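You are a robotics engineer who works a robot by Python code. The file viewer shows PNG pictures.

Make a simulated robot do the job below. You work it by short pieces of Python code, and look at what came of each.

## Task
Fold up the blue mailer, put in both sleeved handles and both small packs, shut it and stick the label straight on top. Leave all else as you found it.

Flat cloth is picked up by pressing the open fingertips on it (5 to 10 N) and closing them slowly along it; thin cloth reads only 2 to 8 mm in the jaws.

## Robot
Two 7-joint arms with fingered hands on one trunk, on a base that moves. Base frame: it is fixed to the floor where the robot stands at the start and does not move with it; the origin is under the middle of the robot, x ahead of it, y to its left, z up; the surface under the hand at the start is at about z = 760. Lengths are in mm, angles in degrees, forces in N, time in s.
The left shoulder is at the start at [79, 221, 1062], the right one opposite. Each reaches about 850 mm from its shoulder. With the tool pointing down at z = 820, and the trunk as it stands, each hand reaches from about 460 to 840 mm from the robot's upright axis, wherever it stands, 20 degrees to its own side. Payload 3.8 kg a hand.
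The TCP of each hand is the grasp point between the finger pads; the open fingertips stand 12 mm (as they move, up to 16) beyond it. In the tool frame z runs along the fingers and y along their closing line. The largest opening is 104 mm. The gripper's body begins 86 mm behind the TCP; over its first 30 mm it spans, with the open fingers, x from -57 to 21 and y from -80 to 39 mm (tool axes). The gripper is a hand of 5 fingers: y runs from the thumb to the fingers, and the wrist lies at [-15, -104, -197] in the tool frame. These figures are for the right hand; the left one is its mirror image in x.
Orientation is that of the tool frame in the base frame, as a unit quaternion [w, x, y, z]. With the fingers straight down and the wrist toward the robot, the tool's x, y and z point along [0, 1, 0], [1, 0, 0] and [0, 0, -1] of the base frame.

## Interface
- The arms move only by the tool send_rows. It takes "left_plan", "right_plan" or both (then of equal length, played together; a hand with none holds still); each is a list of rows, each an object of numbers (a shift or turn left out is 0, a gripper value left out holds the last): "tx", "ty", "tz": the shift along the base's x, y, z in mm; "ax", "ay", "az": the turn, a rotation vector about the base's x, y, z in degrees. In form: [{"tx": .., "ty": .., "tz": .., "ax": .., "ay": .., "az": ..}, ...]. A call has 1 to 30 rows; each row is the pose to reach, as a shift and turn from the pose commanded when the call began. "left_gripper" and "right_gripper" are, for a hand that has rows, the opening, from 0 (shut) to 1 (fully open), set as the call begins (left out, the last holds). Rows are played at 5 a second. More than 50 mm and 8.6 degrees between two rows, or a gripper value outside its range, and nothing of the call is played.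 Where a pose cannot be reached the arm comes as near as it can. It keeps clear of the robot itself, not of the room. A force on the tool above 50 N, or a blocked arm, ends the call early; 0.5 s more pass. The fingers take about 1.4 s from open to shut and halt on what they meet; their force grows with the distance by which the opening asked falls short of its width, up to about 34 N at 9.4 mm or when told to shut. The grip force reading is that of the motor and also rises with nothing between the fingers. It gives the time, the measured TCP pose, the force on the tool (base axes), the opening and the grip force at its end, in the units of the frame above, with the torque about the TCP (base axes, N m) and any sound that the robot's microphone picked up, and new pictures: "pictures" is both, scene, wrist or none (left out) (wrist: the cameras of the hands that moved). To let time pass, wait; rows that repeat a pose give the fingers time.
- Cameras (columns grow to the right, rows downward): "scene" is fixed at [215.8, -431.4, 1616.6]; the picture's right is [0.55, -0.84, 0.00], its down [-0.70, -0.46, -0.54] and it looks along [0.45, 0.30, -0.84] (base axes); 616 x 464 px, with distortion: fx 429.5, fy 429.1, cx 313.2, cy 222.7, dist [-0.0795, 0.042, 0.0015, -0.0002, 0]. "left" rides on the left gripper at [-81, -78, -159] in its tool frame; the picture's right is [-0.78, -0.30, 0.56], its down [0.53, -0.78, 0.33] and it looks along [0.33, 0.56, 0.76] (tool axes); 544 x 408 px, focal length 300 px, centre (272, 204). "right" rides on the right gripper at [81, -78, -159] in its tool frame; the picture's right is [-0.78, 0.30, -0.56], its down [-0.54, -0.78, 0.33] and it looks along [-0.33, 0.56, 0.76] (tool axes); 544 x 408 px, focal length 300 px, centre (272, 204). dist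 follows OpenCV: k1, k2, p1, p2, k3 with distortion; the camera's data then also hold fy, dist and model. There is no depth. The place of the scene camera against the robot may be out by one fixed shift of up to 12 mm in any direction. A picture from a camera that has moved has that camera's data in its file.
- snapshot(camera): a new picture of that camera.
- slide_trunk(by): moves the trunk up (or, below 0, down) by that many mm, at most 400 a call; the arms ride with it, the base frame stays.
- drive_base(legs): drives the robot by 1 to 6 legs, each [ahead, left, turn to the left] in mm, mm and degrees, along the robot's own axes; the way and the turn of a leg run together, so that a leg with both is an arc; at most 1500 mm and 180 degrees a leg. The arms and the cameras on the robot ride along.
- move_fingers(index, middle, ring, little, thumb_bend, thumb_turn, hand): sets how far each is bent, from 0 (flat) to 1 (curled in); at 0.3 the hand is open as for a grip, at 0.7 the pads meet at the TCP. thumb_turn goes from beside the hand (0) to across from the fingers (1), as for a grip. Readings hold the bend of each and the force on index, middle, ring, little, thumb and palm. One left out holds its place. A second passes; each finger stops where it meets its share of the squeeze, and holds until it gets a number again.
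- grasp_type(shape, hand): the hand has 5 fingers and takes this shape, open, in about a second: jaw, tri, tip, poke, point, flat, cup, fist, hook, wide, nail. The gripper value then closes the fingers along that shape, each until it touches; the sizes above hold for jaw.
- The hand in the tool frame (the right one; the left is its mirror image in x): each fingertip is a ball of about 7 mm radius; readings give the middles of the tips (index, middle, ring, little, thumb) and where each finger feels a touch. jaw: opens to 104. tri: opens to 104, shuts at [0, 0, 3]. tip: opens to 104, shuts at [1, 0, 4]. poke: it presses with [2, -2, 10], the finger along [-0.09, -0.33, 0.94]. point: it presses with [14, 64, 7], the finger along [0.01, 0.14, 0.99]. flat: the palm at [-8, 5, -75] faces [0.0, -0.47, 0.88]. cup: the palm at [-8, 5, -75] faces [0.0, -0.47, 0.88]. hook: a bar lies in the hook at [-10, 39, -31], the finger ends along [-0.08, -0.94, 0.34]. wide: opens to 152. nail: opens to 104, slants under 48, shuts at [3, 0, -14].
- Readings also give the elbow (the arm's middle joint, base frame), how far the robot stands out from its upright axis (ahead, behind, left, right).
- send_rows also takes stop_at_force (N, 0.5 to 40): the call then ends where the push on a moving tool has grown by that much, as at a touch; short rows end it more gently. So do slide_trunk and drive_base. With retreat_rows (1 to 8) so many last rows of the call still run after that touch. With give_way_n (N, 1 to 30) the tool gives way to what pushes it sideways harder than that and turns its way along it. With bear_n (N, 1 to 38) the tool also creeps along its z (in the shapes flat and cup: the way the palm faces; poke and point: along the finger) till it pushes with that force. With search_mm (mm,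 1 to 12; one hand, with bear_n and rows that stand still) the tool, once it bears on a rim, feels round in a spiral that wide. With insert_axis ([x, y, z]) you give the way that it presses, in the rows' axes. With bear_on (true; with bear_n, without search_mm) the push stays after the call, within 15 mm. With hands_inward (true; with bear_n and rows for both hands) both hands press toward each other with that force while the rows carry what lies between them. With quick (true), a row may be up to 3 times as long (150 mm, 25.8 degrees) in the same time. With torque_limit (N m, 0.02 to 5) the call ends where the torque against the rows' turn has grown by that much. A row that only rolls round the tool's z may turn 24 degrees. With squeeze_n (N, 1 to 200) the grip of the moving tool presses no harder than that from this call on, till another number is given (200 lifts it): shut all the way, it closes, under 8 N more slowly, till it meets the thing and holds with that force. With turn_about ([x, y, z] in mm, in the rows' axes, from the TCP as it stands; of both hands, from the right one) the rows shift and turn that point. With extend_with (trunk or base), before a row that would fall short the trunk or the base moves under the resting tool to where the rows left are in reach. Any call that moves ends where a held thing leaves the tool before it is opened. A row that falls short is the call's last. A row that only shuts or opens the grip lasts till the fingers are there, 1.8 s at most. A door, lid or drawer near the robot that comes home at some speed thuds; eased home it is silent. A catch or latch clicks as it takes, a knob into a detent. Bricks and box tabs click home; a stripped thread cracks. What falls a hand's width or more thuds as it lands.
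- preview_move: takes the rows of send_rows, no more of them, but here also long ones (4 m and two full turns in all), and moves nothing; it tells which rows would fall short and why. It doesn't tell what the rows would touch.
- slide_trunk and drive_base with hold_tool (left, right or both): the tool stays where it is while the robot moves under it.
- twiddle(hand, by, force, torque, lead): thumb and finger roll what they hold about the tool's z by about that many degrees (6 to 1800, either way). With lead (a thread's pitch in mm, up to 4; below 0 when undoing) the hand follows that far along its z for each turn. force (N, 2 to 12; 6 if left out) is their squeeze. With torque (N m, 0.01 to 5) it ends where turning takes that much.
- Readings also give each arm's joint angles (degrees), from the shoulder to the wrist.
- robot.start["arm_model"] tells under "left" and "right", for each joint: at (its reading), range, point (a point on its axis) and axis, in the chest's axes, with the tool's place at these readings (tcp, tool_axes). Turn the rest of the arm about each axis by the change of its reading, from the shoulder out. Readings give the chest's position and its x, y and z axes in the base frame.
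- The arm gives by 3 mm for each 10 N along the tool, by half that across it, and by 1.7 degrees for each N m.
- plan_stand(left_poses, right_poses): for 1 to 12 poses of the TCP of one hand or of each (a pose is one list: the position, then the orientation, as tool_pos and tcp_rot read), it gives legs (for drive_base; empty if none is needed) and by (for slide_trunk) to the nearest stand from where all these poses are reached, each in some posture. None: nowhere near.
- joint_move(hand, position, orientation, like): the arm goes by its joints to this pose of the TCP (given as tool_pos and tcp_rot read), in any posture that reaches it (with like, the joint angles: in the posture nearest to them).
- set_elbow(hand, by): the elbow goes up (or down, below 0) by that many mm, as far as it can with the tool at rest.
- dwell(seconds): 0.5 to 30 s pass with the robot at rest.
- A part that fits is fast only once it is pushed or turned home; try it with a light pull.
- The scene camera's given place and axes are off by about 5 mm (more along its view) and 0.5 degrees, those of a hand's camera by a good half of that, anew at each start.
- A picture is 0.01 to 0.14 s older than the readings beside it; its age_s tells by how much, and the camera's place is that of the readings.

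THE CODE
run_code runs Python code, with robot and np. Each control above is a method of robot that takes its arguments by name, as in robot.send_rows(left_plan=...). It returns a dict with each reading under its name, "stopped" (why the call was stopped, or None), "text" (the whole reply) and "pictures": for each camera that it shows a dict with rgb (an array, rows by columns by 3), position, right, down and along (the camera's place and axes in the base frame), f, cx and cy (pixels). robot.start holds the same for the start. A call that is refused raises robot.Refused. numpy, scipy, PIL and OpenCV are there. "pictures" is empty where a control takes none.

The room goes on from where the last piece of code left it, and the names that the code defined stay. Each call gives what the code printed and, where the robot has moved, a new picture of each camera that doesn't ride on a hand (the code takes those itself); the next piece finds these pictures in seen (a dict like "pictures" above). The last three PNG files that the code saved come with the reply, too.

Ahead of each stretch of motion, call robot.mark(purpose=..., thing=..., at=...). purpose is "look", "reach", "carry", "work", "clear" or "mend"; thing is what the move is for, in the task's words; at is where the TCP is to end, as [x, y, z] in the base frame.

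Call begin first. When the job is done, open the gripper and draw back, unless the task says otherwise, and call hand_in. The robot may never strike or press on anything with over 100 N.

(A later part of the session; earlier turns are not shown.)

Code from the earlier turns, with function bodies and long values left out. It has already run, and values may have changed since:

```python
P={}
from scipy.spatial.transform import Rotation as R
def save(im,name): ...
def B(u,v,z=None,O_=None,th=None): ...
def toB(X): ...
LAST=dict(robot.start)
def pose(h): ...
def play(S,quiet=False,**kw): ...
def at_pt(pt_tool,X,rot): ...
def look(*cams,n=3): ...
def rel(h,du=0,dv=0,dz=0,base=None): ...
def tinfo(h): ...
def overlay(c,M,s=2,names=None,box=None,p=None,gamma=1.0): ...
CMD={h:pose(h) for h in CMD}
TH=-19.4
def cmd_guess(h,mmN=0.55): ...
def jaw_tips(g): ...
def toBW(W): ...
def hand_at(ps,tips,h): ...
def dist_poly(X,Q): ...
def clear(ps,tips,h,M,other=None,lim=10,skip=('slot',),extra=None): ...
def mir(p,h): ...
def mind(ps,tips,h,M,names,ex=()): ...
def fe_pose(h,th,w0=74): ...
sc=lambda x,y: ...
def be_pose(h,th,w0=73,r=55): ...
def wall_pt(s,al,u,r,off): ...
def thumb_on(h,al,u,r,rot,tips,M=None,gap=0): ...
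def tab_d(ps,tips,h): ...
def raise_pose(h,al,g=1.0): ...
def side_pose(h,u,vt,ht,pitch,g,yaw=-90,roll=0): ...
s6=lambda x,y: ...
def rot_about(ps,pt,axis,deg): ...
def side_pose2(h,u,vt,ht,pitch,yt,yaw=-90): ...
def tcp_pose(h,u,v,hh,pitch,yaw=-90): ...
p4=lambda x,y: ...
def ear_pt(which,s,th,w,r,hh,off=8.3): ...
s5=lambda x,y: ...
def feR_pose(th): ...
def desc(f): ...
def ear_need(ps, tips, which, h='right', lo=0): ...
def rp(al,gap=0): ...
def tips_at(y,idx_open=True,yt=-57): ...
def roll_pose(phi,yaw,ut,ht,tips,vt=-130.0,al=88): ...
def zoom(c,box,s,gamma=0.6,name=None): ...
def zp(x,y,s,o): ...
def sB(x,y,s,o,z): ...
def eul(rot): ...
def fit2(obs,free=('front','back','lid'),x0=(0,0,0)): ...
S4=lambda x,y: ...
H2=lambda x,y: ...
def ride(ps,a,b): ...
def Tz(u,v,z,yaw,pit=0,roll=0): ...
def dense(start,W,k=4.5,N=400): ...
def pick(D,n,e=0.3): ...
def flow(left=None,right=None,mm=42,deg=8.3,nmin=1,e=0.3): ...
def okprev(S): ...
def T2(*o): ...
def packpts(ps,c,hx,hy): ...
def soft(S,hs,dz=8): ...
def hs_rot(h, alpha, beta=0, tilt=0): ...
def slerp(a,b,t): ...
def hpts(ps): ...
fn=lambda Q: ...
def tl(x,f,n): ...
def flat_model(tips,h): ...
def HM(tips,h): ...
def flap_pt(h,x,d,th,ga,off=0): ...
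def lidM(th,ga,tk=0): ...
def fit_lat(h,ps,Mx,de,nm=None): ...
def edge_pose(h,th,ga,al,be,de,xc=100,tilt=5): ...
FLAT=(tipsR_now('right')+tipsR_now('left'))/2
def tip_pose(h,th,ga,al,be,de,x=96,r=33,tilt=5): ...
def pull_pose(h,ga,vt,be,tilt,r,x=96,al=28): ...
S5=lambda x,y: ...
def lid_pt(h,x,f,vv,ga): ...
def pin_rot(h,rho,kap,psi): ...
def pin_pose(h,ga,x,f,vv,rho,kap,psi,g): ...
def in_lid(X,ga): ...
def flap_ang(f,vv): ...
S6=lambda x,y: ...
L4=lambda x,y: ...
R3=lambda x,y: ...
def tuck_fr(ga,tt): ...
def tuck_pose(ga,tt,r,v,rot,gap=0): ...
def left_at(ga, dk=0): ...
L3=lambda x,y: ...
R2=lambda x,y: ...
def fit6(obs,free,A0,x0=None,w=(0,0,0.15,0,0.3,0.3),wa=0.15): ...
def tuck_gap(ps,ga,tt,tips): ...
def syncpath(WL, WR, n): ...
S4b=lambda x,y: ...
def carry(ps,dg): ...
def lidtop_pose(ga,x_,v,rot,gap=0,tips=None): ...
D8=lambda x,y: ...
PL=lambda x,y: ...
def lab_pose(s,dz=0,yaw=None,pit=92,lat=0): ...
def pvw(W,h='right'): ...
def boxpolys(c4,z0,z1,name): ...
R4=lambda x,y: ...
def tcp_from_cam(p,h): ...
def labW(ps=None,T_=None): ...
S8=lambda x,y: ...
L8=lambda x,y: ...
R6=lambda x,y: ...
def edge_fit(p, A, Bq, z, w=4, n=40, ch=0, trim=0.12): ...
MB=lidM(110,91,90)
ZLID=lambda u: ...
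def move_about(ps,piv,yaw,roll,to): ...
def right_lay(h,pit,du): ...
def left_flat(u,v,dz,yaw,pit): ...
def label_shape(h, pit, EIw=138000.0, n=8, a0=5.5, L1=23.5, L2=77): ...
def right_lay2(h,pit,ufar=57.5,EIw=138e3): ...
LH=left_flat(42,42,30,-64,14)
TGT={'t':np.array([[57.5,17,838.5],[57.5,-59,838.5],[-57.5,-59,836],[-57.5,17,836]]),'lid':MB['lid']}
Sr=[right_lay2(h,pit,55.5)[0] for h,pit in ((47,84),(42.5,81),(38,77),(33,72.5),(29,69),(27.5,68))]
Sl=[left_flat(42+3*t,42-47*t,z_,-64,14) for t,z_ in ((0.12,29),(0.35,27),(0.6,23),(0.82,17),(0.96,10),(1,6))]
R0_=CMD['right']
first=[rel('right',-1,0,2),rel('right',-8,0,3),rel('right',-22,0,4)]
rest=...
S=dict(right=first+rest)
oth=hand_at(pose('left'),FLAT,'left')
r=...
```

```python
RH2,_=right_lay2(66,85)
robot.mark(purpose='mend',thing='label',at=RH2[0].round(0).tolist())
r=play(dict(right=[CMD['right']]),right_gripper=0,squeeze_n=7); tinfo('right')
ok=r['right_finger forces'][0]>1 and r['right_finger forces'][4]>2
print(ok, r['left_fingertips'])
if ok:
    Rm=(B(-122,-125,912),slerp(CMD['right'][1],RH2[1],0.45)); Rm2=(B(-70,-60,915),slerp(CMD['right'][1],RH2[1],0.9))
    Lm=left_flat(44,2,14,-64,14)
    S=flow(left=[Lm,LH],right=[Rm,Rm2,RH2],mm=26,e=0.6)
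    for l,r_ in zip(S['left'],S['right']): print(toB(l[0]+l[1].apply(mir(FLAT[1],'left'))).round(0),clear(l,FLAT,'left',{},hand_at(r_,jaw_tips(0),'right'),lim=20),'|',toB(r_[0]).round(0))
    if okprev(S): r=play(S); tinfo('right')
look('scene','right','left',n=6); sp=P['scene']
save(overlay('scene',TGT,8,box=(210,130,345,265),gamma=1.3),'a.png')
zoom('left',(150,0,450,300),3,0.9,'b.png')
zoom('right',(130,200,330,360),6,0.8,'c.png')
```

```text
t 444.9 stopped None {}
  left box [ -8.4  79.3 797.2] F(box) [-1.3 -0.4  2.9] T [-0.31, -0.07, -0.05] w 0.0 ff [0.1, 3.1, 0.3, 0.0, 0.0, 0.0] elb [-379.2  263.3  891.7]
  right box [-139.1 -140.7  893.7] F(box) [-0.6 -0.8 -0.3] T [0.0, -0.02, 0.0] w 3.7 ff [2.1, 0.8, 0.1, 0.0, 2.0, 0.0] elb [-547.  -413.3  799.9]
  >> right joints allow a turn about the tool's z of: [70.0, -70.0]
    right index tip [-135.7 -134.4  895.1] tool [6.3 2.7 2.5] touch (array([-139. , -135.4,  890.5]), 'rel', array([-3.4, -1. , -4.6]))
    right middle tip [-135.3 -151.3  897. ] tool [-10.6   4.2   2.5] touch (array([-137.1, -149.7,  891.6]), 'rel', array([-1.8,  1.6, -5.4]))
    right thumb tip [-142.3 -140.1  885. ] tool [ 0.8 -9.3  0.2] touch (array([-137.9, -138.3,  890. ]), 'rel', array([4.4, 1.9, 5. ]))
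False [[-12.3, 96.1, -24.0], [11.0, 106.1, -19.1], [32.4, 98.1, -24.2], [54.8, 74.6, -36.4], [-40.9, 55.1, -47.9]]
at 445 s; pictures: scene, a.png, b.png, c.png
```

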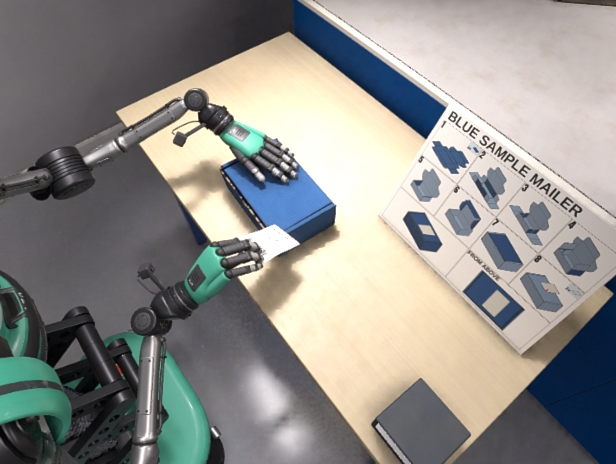

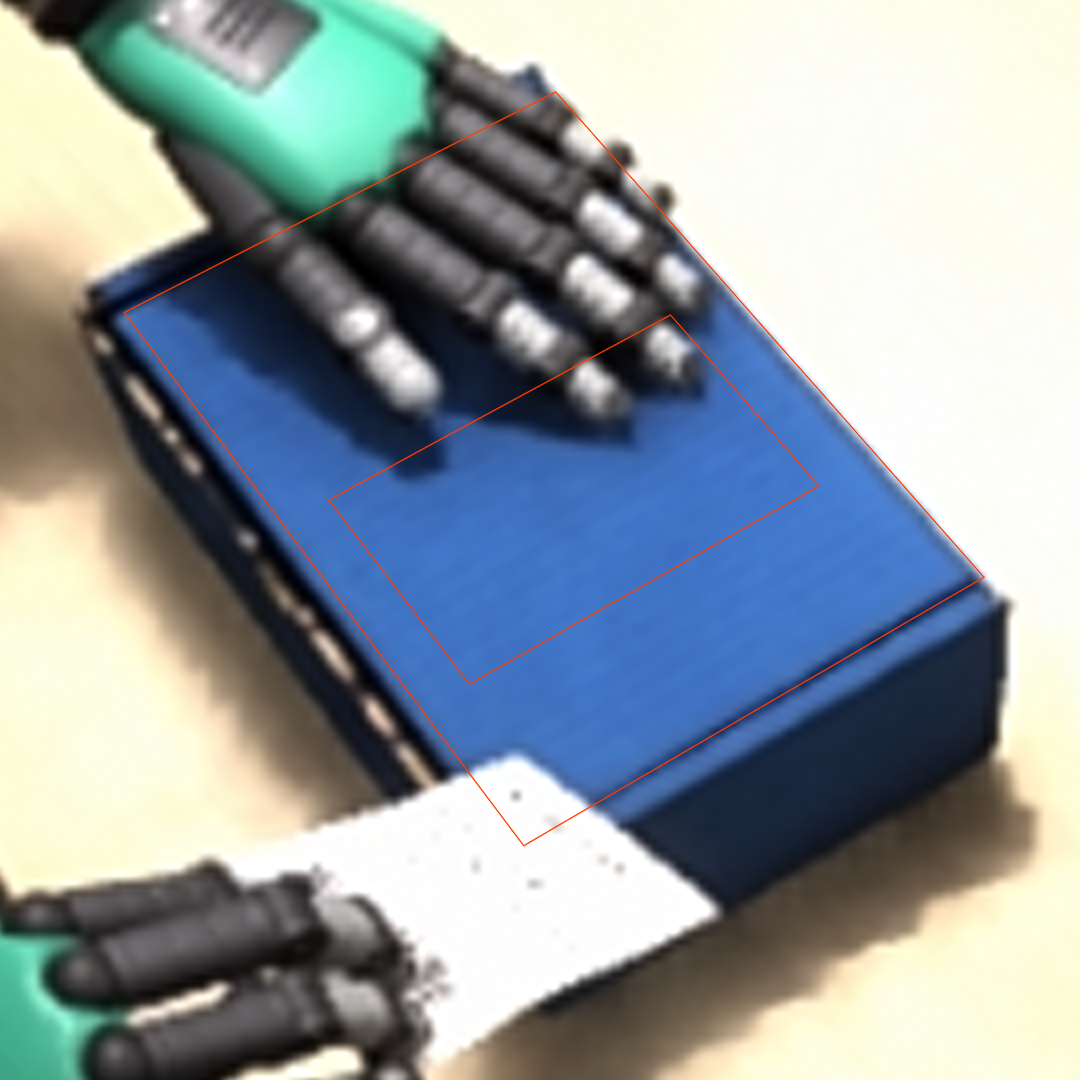

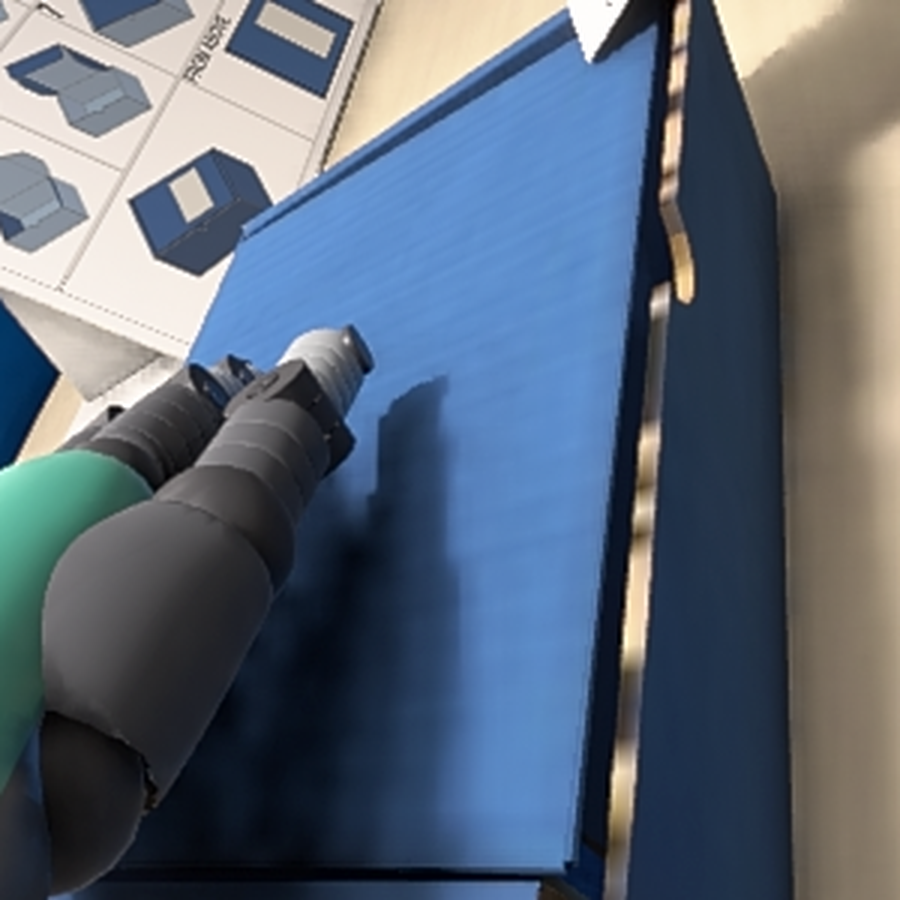

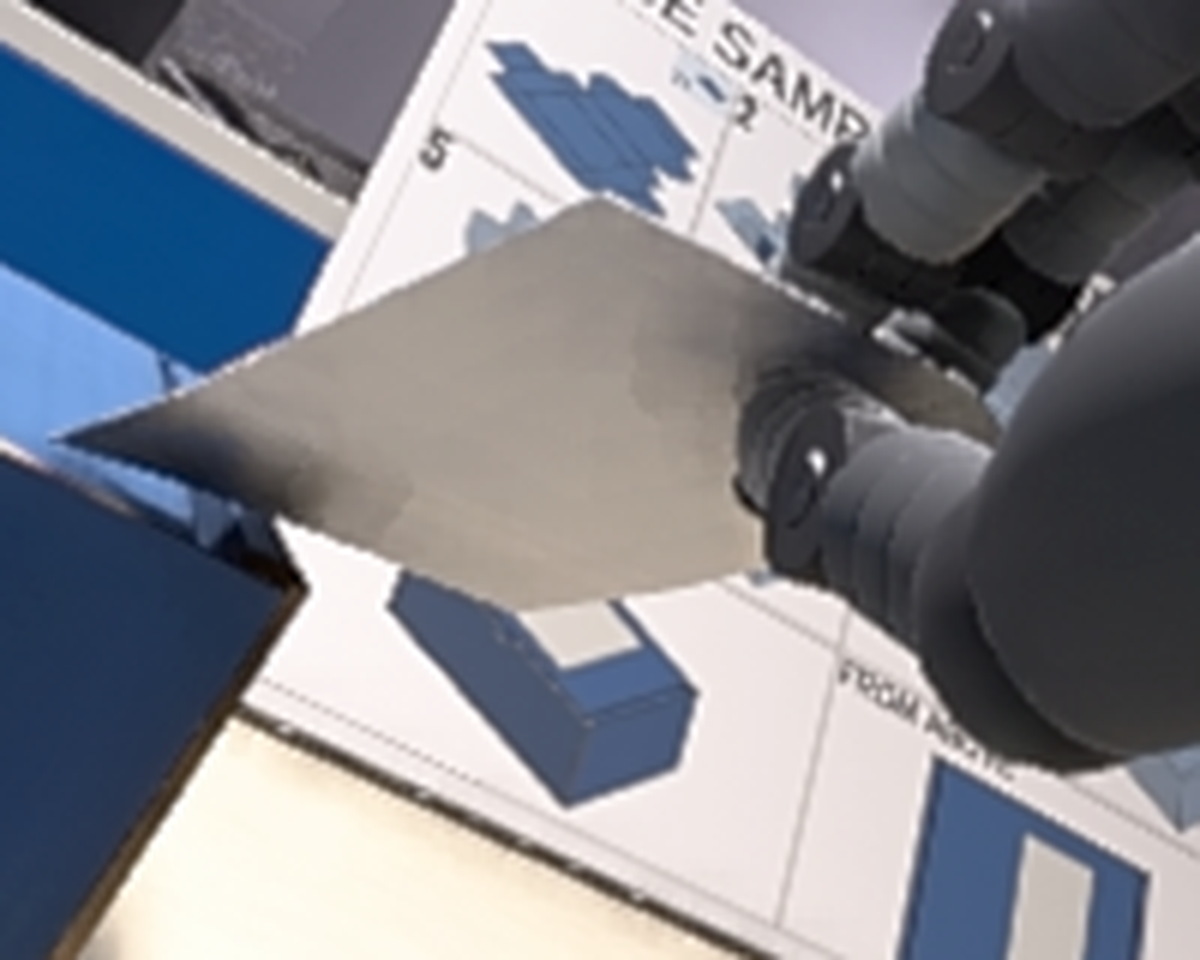

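```python
Rm=(B(-130,-133,912),slerp(CMD['right'][1],RH2[1],0.45)); Rm2=(B(-75,-68,918),slerp(CMD['right'][1],RH2[1],0.92))
Lm=left_flat(44,2,14,-64,14)
S=flow(left=[Lm,LH],right=[Rm,Rm2,RH2],mm=26,e=0.6)
for l,r_ in zip(S['left'],S['right']): print(toB(l[0]+l[1].apply(mir(FLAT[1],'left'))).round(0),clear(l,FLAT,'left',{},hand_at(r_,jaw_tips(0),'right'),lim=20),'|',toB(r_[0]).round(0))
if okprev(S): r=play(S); tinfo('right')
look('scene','right','left',n=6); sp=P['scene']
save(overlay('scene',TGT,8,box=(210,130,345,265),gamma=1.3),'a.png')
zoom('left',(150,0,450,300),3,0.9,'b.png')
zoom('right',(130,200,330,360),6,0.8,'c.png')
```

```text
[ 45.  -2. 846.]  | [-138. -141.  900.]
[ 45.  -2. 851.]  | [-135. -138.  907.]
[ 44.   0. 856.]  | [-126. -129.  913.]
[ 43.   5. 862.]  | [-113. -114.  916.]
[ 43.  12. 867.]  | [-97. -94. 917.]
[ 43.  19. 871.]  | [-81. -75. 918.]
[ 42.  27. 873.]  | [-65. -57. 917.]
[ 42.  33. 874.]  | [-52. -42. 913.]
[ 42.  38. 875.]  | [-41. -30. 908.]
[ 42.  42. 875.]  | [-34. -22. 905.]
10 rows: every row is in reach
t 447.4 stopped None {}
  left box [ -9.7 125.  829.3] F(box) [-1.  -0.6 -0.6] T [-0.01, 0.0, 0.01] w 0.0 ff [0.1, 0.0, 0.1, 0.0, 0.1, 0.0] elb [-381.1  280.7  910.5]
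  right box [-33.  -21.9 903.4] F(box) [ 0.1  0.7 -0.3] T [0.03, -0.02, -0.02] w 0.8 ff [3.1, 1.3, 0.1, 0.0, 3.4, 0.1] elb [-439.2 -294.2  797.1]
  >> left joints allow a turn about the tool's z of: [40.0, -190.0]
  >> right joints allow a turn about the tool's z of: [70.0, -90.0]
    right index tip [-29.7 -17.1 905.7] tool [4.8 2.7 3. ] touch (array([-31.8, -17.7, 900.2]), 'rel', array([-2.1, -0.6, -5.5]))
    right middle tip [-29.  -32.8 906. ] tool [-10.9   2.6   3.9] touch (array([-30.9, -30.2, 901.4]), 'rel', array([-1.9,  2.6, -4.5]))
    right thumb tip [-31.4 -21.4 894.1] tool [ 0.8 -9.1  2.4] touch (array([-31.3, -20.5, 899.7]), 'rel', array([0.1, 0.9, 5.6]))
at 447 s; pictures: scene, a.png, b.png, c.png
```

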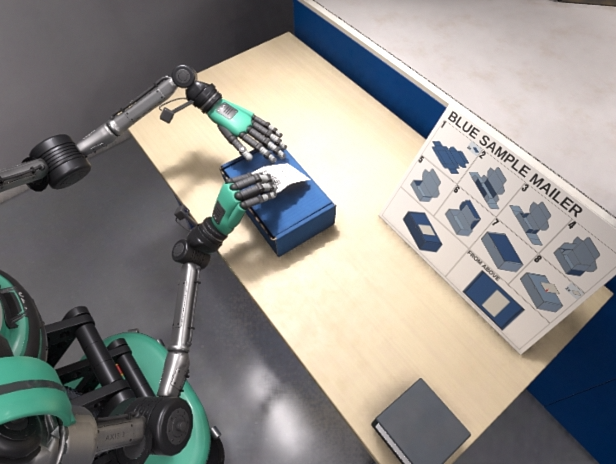

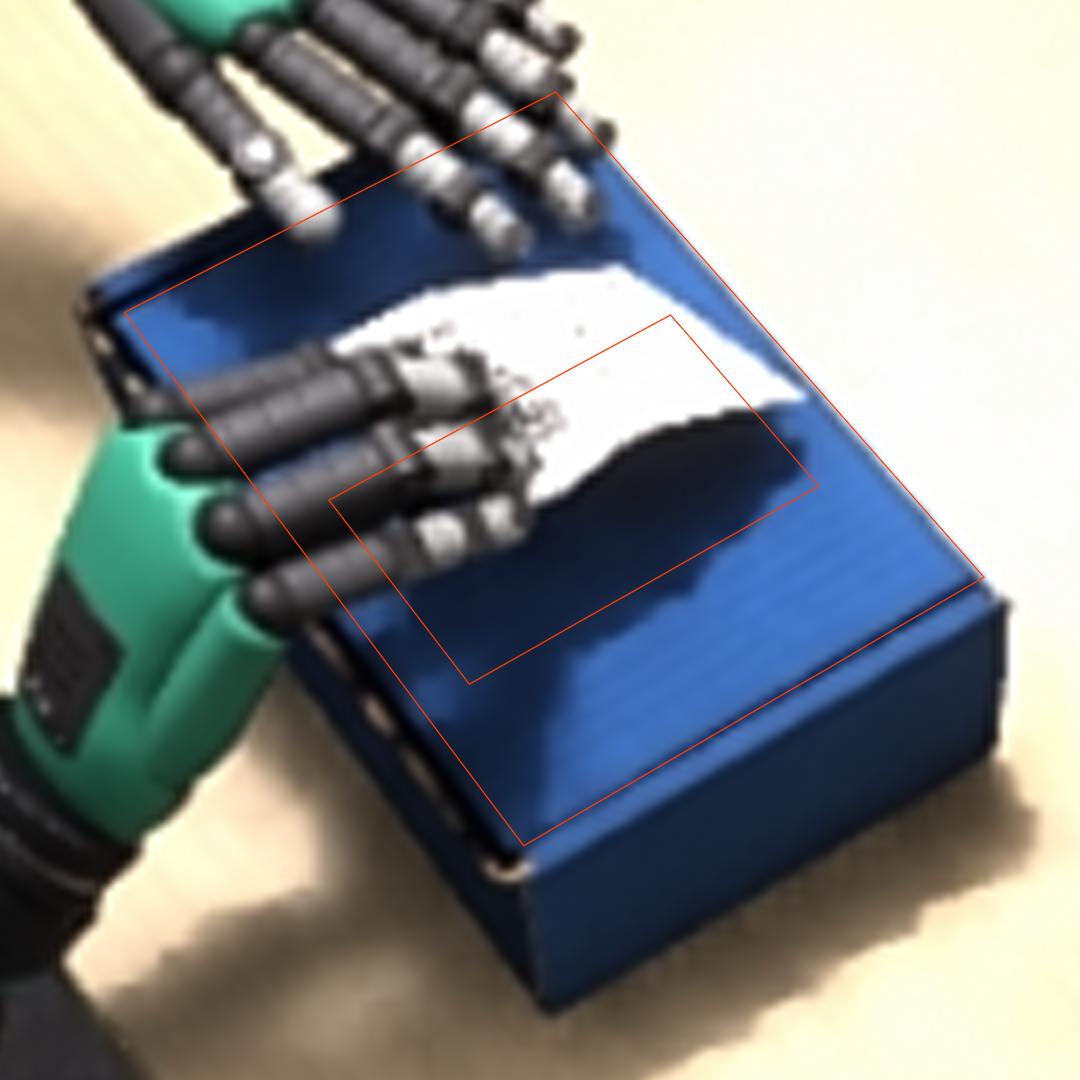

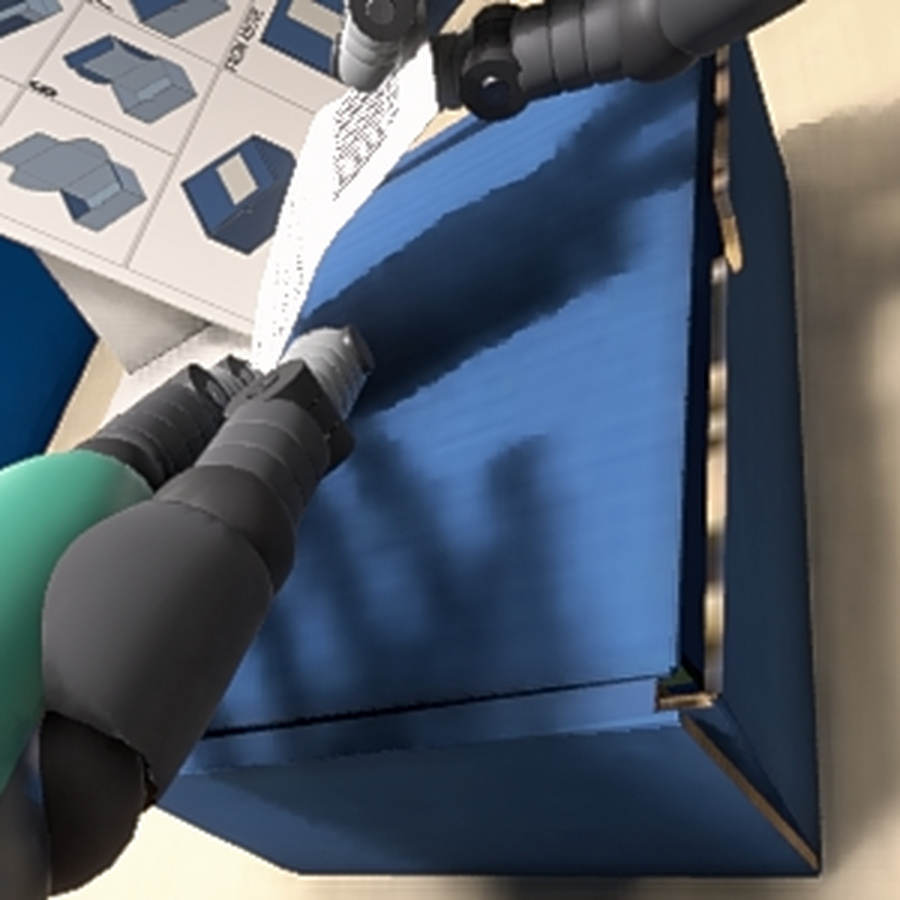

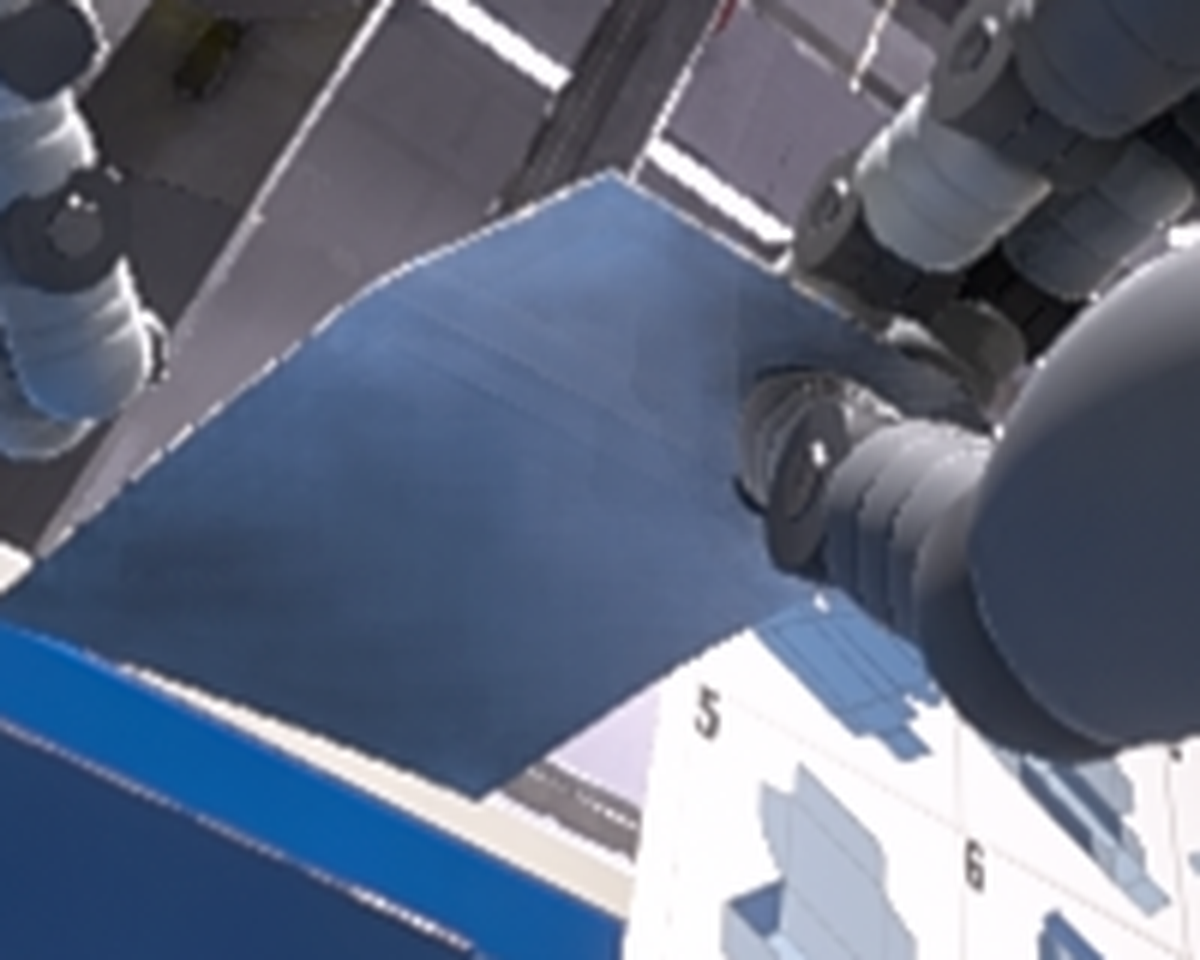

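```python
pl,pr=P['left'],P['right']; L3b=lambda x,y: zp(x,y,3,(150,0))
Q={}
for n,o in dict(farL=[(sp,S8(622,266)),(pr,R6(-22,614))],farR=[(sp,S8(808,398)),(pr,R6(482,802))],
   nearL=[(pl,L3b(438,108)),(pr,R6(612,172))],kinkL=[(sp,S8(425,292)),(pr,R6(365,290))],kinkR=[(sp,S8(630,442)),(pl,L3b(312,125))]).items():
    Q[n],res=T2(*o); print(n,Q[n],res)
ey=Q['farL']-Q['farR']; print('far edge yaw',np.degrees(np.arctan2(-ey[0],ey[1])),'roll',np.degrees(np.arctan2(ey[2],np.hypot(*ey[:2]))),np.linalg.norm(ey))
d=Q['farL']-Q['nearL']; print('left edge yaw',np.degrees(np.arctan2(d[1],d[0])),np.linalg.norm(d),'dot',np.degrees(np.arcsin(d@ey/np.linalg.norm(d)/np.linalg.norm(ey))))
print(toB(CMD['right'][0]),eul(CMD['right'][1]))
zoom('right',(100,220,240,350),8,0.8,'c.png')
```

```text
farL [ 50.9  30.7 850.1] 0.7
farR [ 64.4 -44.2 857.4] 0.1
nearL [-51.7  16.7 899.1] 0.8
kinkL [-14.9  24.1 888.8] 0.9
kinkR [  7.  -47.6 888.3] 3.6
far edge yaw 10.25365575415006 roll -5.446276152678209 76.52857588656529
left edge yaw 7.757190133307241 114.54681697153536 dot 0.07844726383542726
[-33.8 -22.2 904.7] yaw -0.7 pitch 85.0 xz -1.8
at 447 s; pictures: c.png
```

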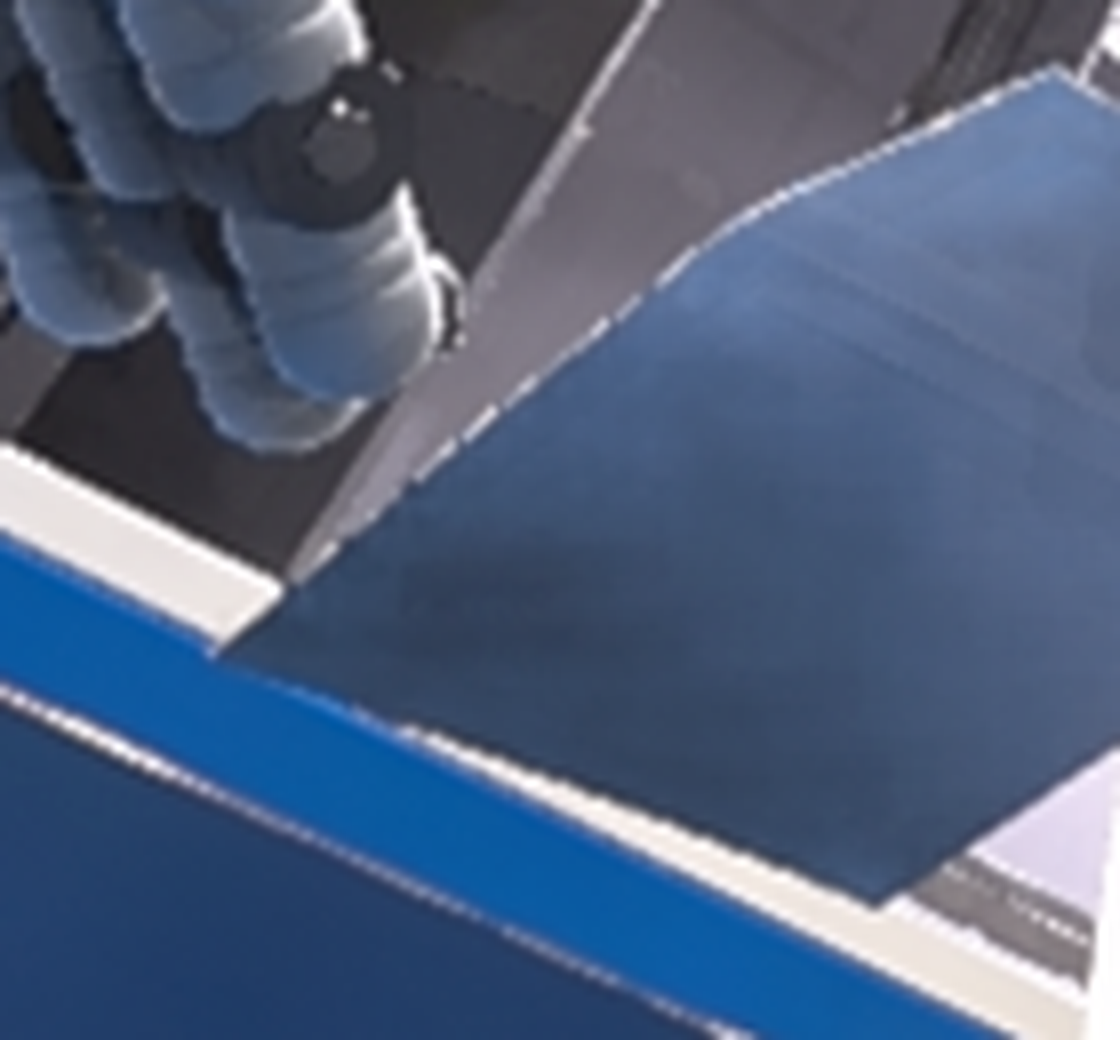

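```python
Rb_=R.from_euler('z',TH,degrees=True)
eyn=ey/np.linalg.norm(ey); ax=np.cross(eyn,[0,1,0]); Rc_=R.from_rotvec(Rb_.apply(ax/np.linalg.norm(ax))*np.arcsin(np.linalg.norm(ax)))
PIN=np.array([0,-2.5,3]); Rnow=CMD['right']; pinW=Rnow[0]+Rnow[1].apply(PIN); FE=(Q['farL']+Q['farR'])/2
offFE=Rb_.inv().apply(Rc_.apply(B(*FE)-pinW)); seg=Rb_.inv().apply(Rc_.apply(B(*Q['kinkL'])-B(*Q['nearL'])))
print('far edge from pinch',offFE.round(1),'first seg slope',np.degrees(np.arctan2(-seg[2],seg[0])))
for t0 in (13,15,17): print(t0,(label_shape(100,95.5-t0)[-1]-[0,100]).round(1))
ROT2=Rc_*Rnow[1]; print(eul(ROT2))
T0=15.0; DU=offFE[0]-label_shape(100,95.5-T0)[-1,0]; DZ=offFE[2]-(label_shape(100,95.5-T0)[-1,1]-100); print(DU,DZ)
def right_lay3(h,t0,ufar=57.5):
    sh=label_shape(h,95.5-t0); rot=R.from_rotvec(Rb_.apply([0,1,0])*np.radians(t0-T0))*ROT2
    return at_pt(PIN,(ufar-sh[-1,0]-DU,-21-offFE[1],ZLID(55)+h-DZ*0),rot),sh
LP=left_flat(40,-3,0,-66,15); oth=hand_at(LP,FLAT,'left')
for h,t0 in ((56,15),(50,15),(44,17),(38,21),(32,26),(27,30),(24,33)):
    ps,sh=right_lay3(h,t0); print(h,t0,toB(ps[0]).round(1),eul(ps[1]),'z',sh[1:,1].round(0),clear(ps,jaw_tips(0),'right',MB,oth,lim=14))
print(pvw([right_lay3(h,t0)[0] for h,t0 in ((56,15),(44,17),(32,26),(24,33))]+[rel('right',-45,0,5,right_lay3(24,33)[0])]))
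```

```text
far edge from pinch [ 90.5   4.1 -47.2] first seg slope 14.603809000712062
13 [ 86.2 -48.1]
15 [ 84.8 -50.6]
17 [ 83.4 -53.1]
yaw -10.9 pitch 84.5 xz 3.6
5.628054482389459 3.4013843786403015
56 15 [-35.7 -24.7 896.6] yaw -10.9 pitch 84.5 xz 3.6 z [50. 46. 42. 36. 31. 24. 18. 12.  5.] 
50 15 [-36.2 -24.7 890.6] yaw -10.9 pitch 84.5 xz 3.6 z [44. 40. 36. 31. 25. 19. 13.  6.  0.] front:thumb 10
44 17 [-40.5 -24.7 884.7] yaw -11.0 pitch 82.5 xz 3.3 z [37. 34. 29. 25. 20. 15. 10.  5.  0.] front:thumb 8 lid:thumb 13 tuck:thumb 13
38 21 [-43.5 -24.7 878.9] yaw -11.2 pitch 78.6 xz 2.5 z [30. 26. 22. 18. 14. 10.  7.  3.  0.] front:thumb 8 lid:thumb 12 tuck:thumb 12
32 26 [-44.8 -24.7 873.1] yaw -11.4 pitch 73.7 xz 1.5 z [22. 18. 14. 10.  7.  5.  3.  1.  0.] front:thumb 6 lid:thumb 10 tuck:thumb 10
27 30 [-44.8 -24.7 868.2] yaw -11.5 pitch 69.7 xz 0.7 z [15. 11.  7.  4.  2.  1.  0.  0.  0.] front:thumb 5 lid:thumb 8 tuck:thumb 8
24 33 [-44.6 -24.7 865.3] yaw -11.5 pitch 66.8 xz 0.1 z [11.  7.  4.  1.  0.  0.  0.  0.  0.] front:thumb 4 lid:thumb 7 tuck:thumb 7
every row is in reach
right fingertips at the last pose, as now bent (base frame): [[582.0, -26.0, 869.0], [574.0, -40.0, 870.0], [561.0, -50.0, 869.0], [544.0, -58.0, 875.0], [575.0, -26.0, 860.0]]
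at 447 s; pictures: scene
```

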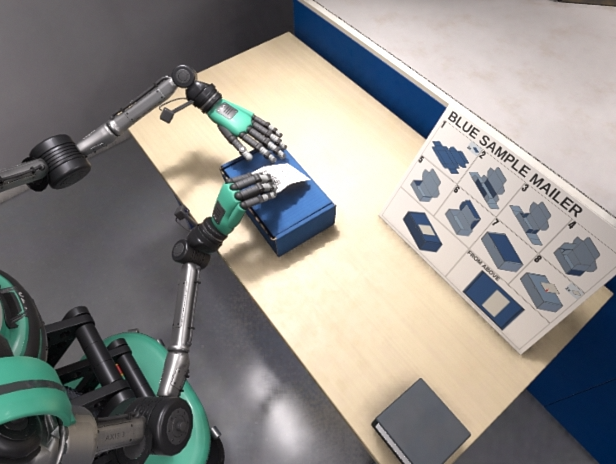

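```python
RH3,_=right_lay3(53,15)
S=flow(right=[RH3],mm=10,deg=4,e=0.7)
robot.mark(purpose='carry',thing='label',at=right_lay3(25,32)[0][0].round(0).tolist())
r=play(S); tinfo('right')
look('scene','right','left',n=6); sp=P['scene']
save(overlay('scene',TGT,8,box=(210,130,345,265),gamma=1.3),'a.png')
zoom('left',(150,0,450,300),3,0.9,'b.png')
zoom('right',(110,200,310,360),6,0.8,'c.png')
```

```text
t 448.6 stopped None {}
  left box [ -9.7 124.6 829.4] F(box) [-0.2  0.8 -0.6] T [0.02, -0.01, 0.0] w 0.0 ff [0.1, 0.0, 0.0, 0.0, 0.0, 0.1] elb [-378.2  284.1  910.2]
  right box [-35.2 -24.3 893. ] F(box) [ 0.6  0.2 -0.5] T [-0.01, 0.02, 0.02] w 0.8 ff [3.1, 1.3, 0.0, 0.0, 3.4, 0.0] elb [-439.3 -256.4  797.7]
  >> right joints allow a turn about the tool's z of: [40.0, -90.0]
    right index tip [-31.2 -20.4 895.7] tool [4.8 2.7 3. ] touch (array([-32.9, -19.3, 890.4]), 'rel', array([-1.7,  1.1, -5.3]))
    right middle tip [-33.3 -35.9 894.5] tool [-10.9   2.6   3.9] touch (array([-35.2, -32.4, 890.1]), 'rel', array([-1.9,  3.5, -4.4]))
    right thumb tip [-33.5 -23.2 883.8] tool [ 0.8 -9.1  2.4] touch (array([-32.6, -23.1, 890.2]), 'rel', array([0.8, 0.1, 6.4]))
at 449 s; pictures: scene, a.png, b.png, c.png
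```

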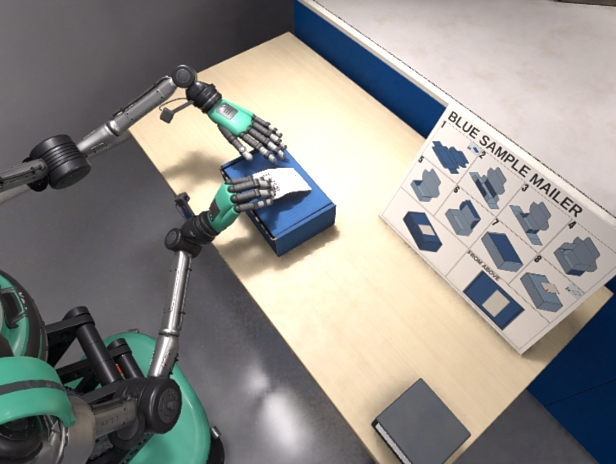

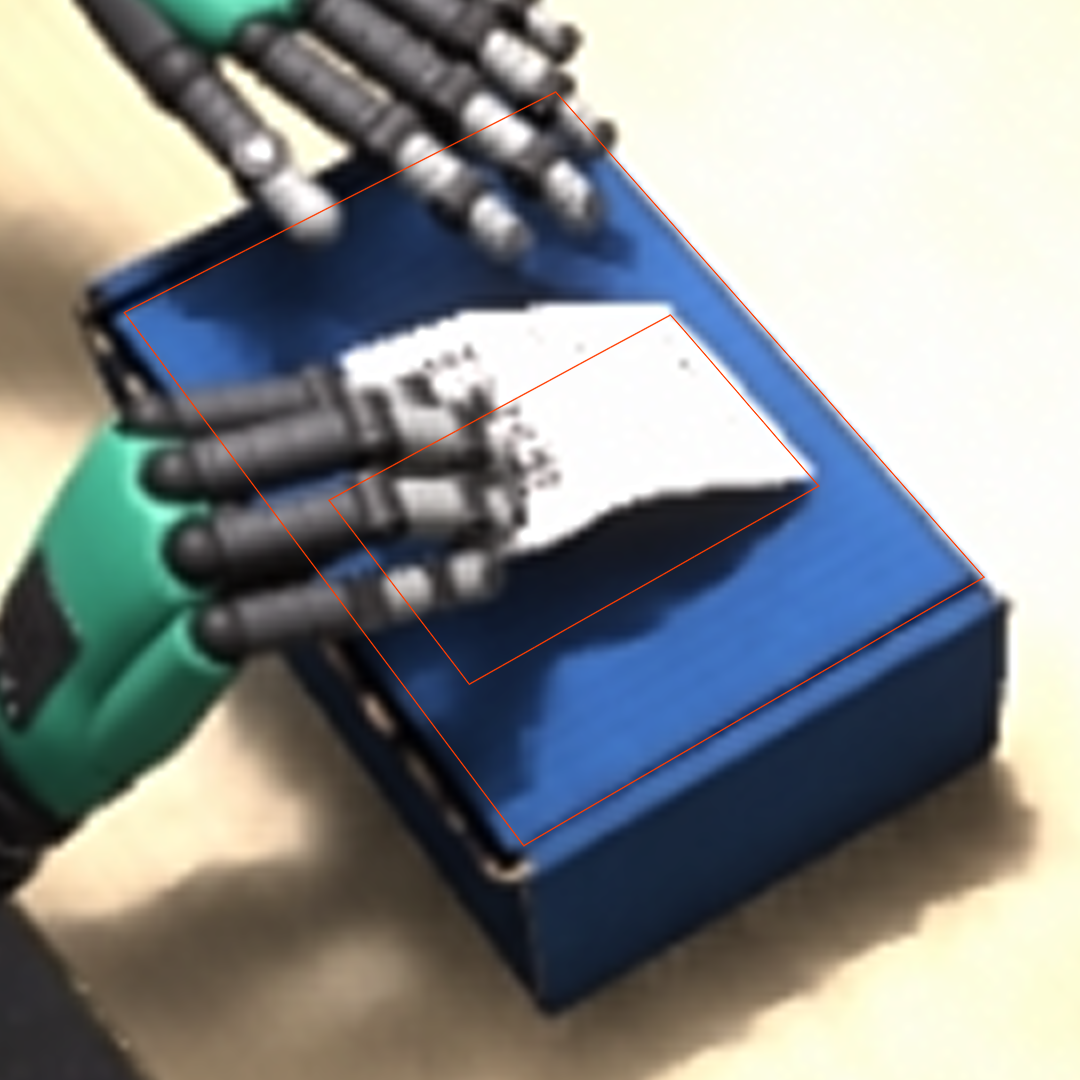

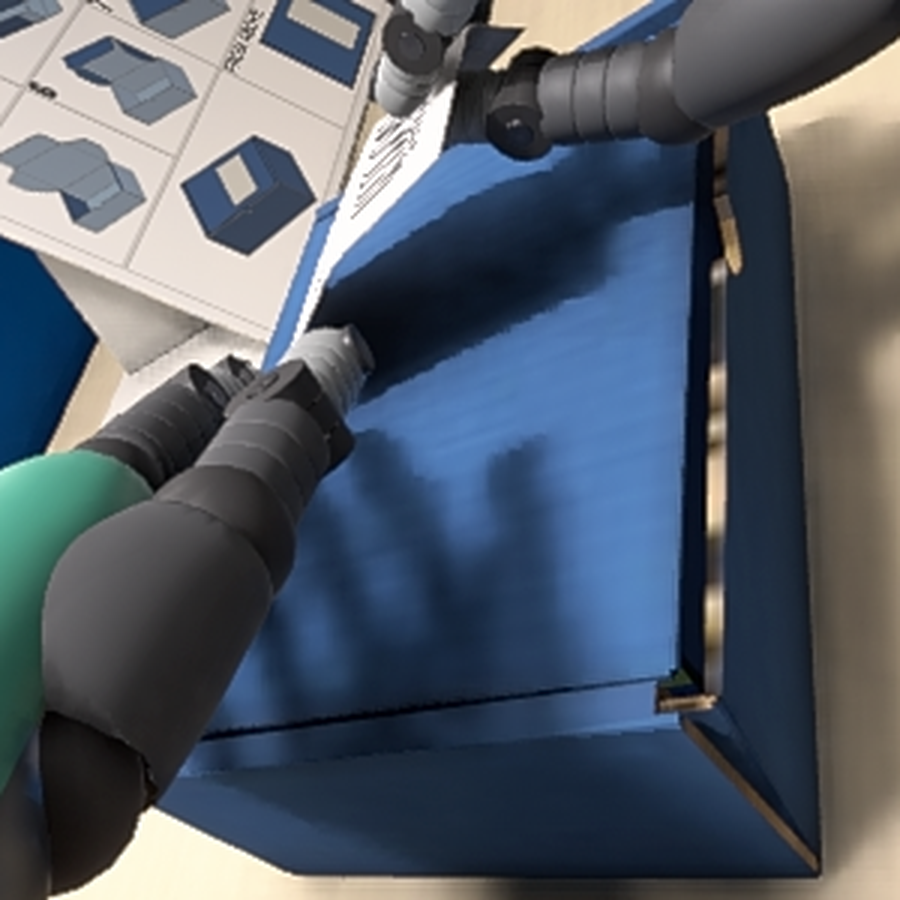

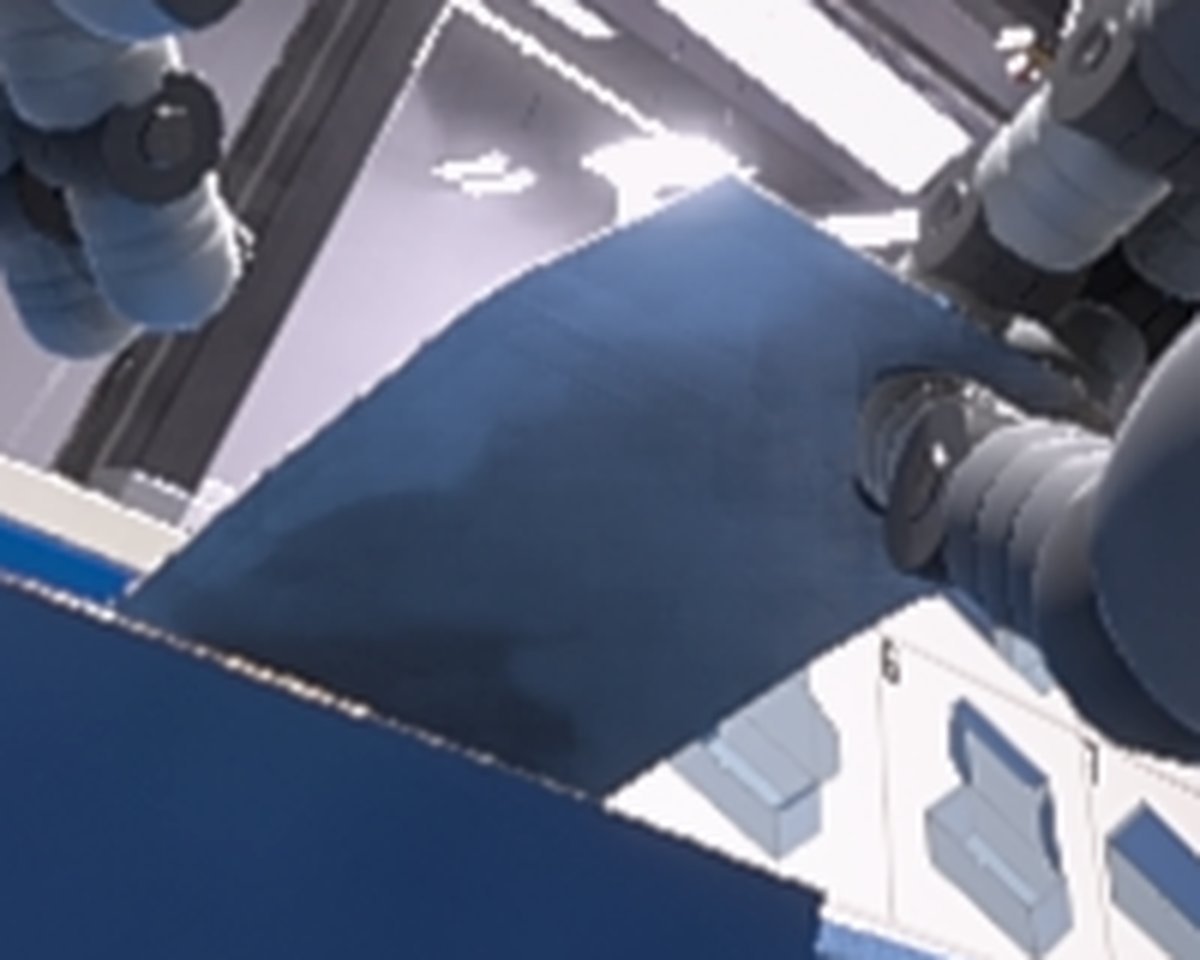

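```python
fe=edge_fit(sp,S8(670,303),S8(820,475),843,w=1.6,n=30); print(fe)
if abs(fe[1])<1.5:
    Sr=[right_lay3(h,t0,58.5)[0] for h,t0 in ((49,15.3),(43.5,17.5),(37.5,21.5),(31.5,26.5),(27,30.3),(25,32))]
    Sl=[left_flat(42-2*t,42-45*t,z_,-64-2*t,14+t) for t,z_ in ((0.12,29),(0.35,27),(0.6,23),(0.82,16),(0.96,9),(1,4))]
    for l,r_ in zip(Sl,Sr): print(clear(l,FLAT,'left',{},hand_at(r_,jaw_tips(0),'right'),lim=20),'|',toB(r_[0]).round(0))
    S=dict(left=Sl,right=Sr)
    if okprev(S): r=play(S)
look('scene','right','left',n=8); sp=P['scene']
save(overlay('scene',TGT,8,box=(210,130,345,265),gamma=1.3),'a.png')
zoom('left',(150,0,450,300),3,0.9,'b.png')
zoom('right',(110,200,310,360),6,0.8,'c.png')
print('far',edge_fit(sp,S8(715,362),S8(822,483),839,w=1.6,n=30),'right',edge_fit(sp,S8(680,562),S8(820,485),839,w=1.6,n=30))
```

```text
(array([ 57.6, -21.6]), np.float64(0.48), np.float64(0.32))
 | [-36. -25. 890.]
 | [-40. -25. 884.]
 | [-43. -25. 878.]
 | [-44. -25. 873.]
 | [-44. -25. 868.]
 | [-44. -25. 866.]
6 rows: every row is in reach
t 450.3 stopped None {}
  left box [ -9.7  80.3 801.2] F(box) [0.  0.  0.1] T [-0.01, 0.03, 0.0] w 0.0 ff [0.0, 0.1, 0.0, 0.0, 0.1, 0.0] elb [-375.5  261.4  895.1]
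  right box [-41.3 -23.2 866.5] F(box) [ 0.3  0.6 -1. ] T [0.01, -0.01, 0.02] w 0.8 ff [3.0, 1.3, 0.0, 0.0, 3.4, 0.1] elb [-464.6 -246.7  788.4]
  >> left joints allow a turn about the tool's z of: [40.0, -180.0]
  >> right joints allow a turn about the tool's z of: [30.0, -70.0]
far (array([ 57.6, -33. ]), np.float64(0.98), np.float64(0.33)) right (array([ 34.3, -59. ]), np.float64(0.23), np.float64(0.39))
at 450 s; pictures: scene, a.png, b.png, c.png
```

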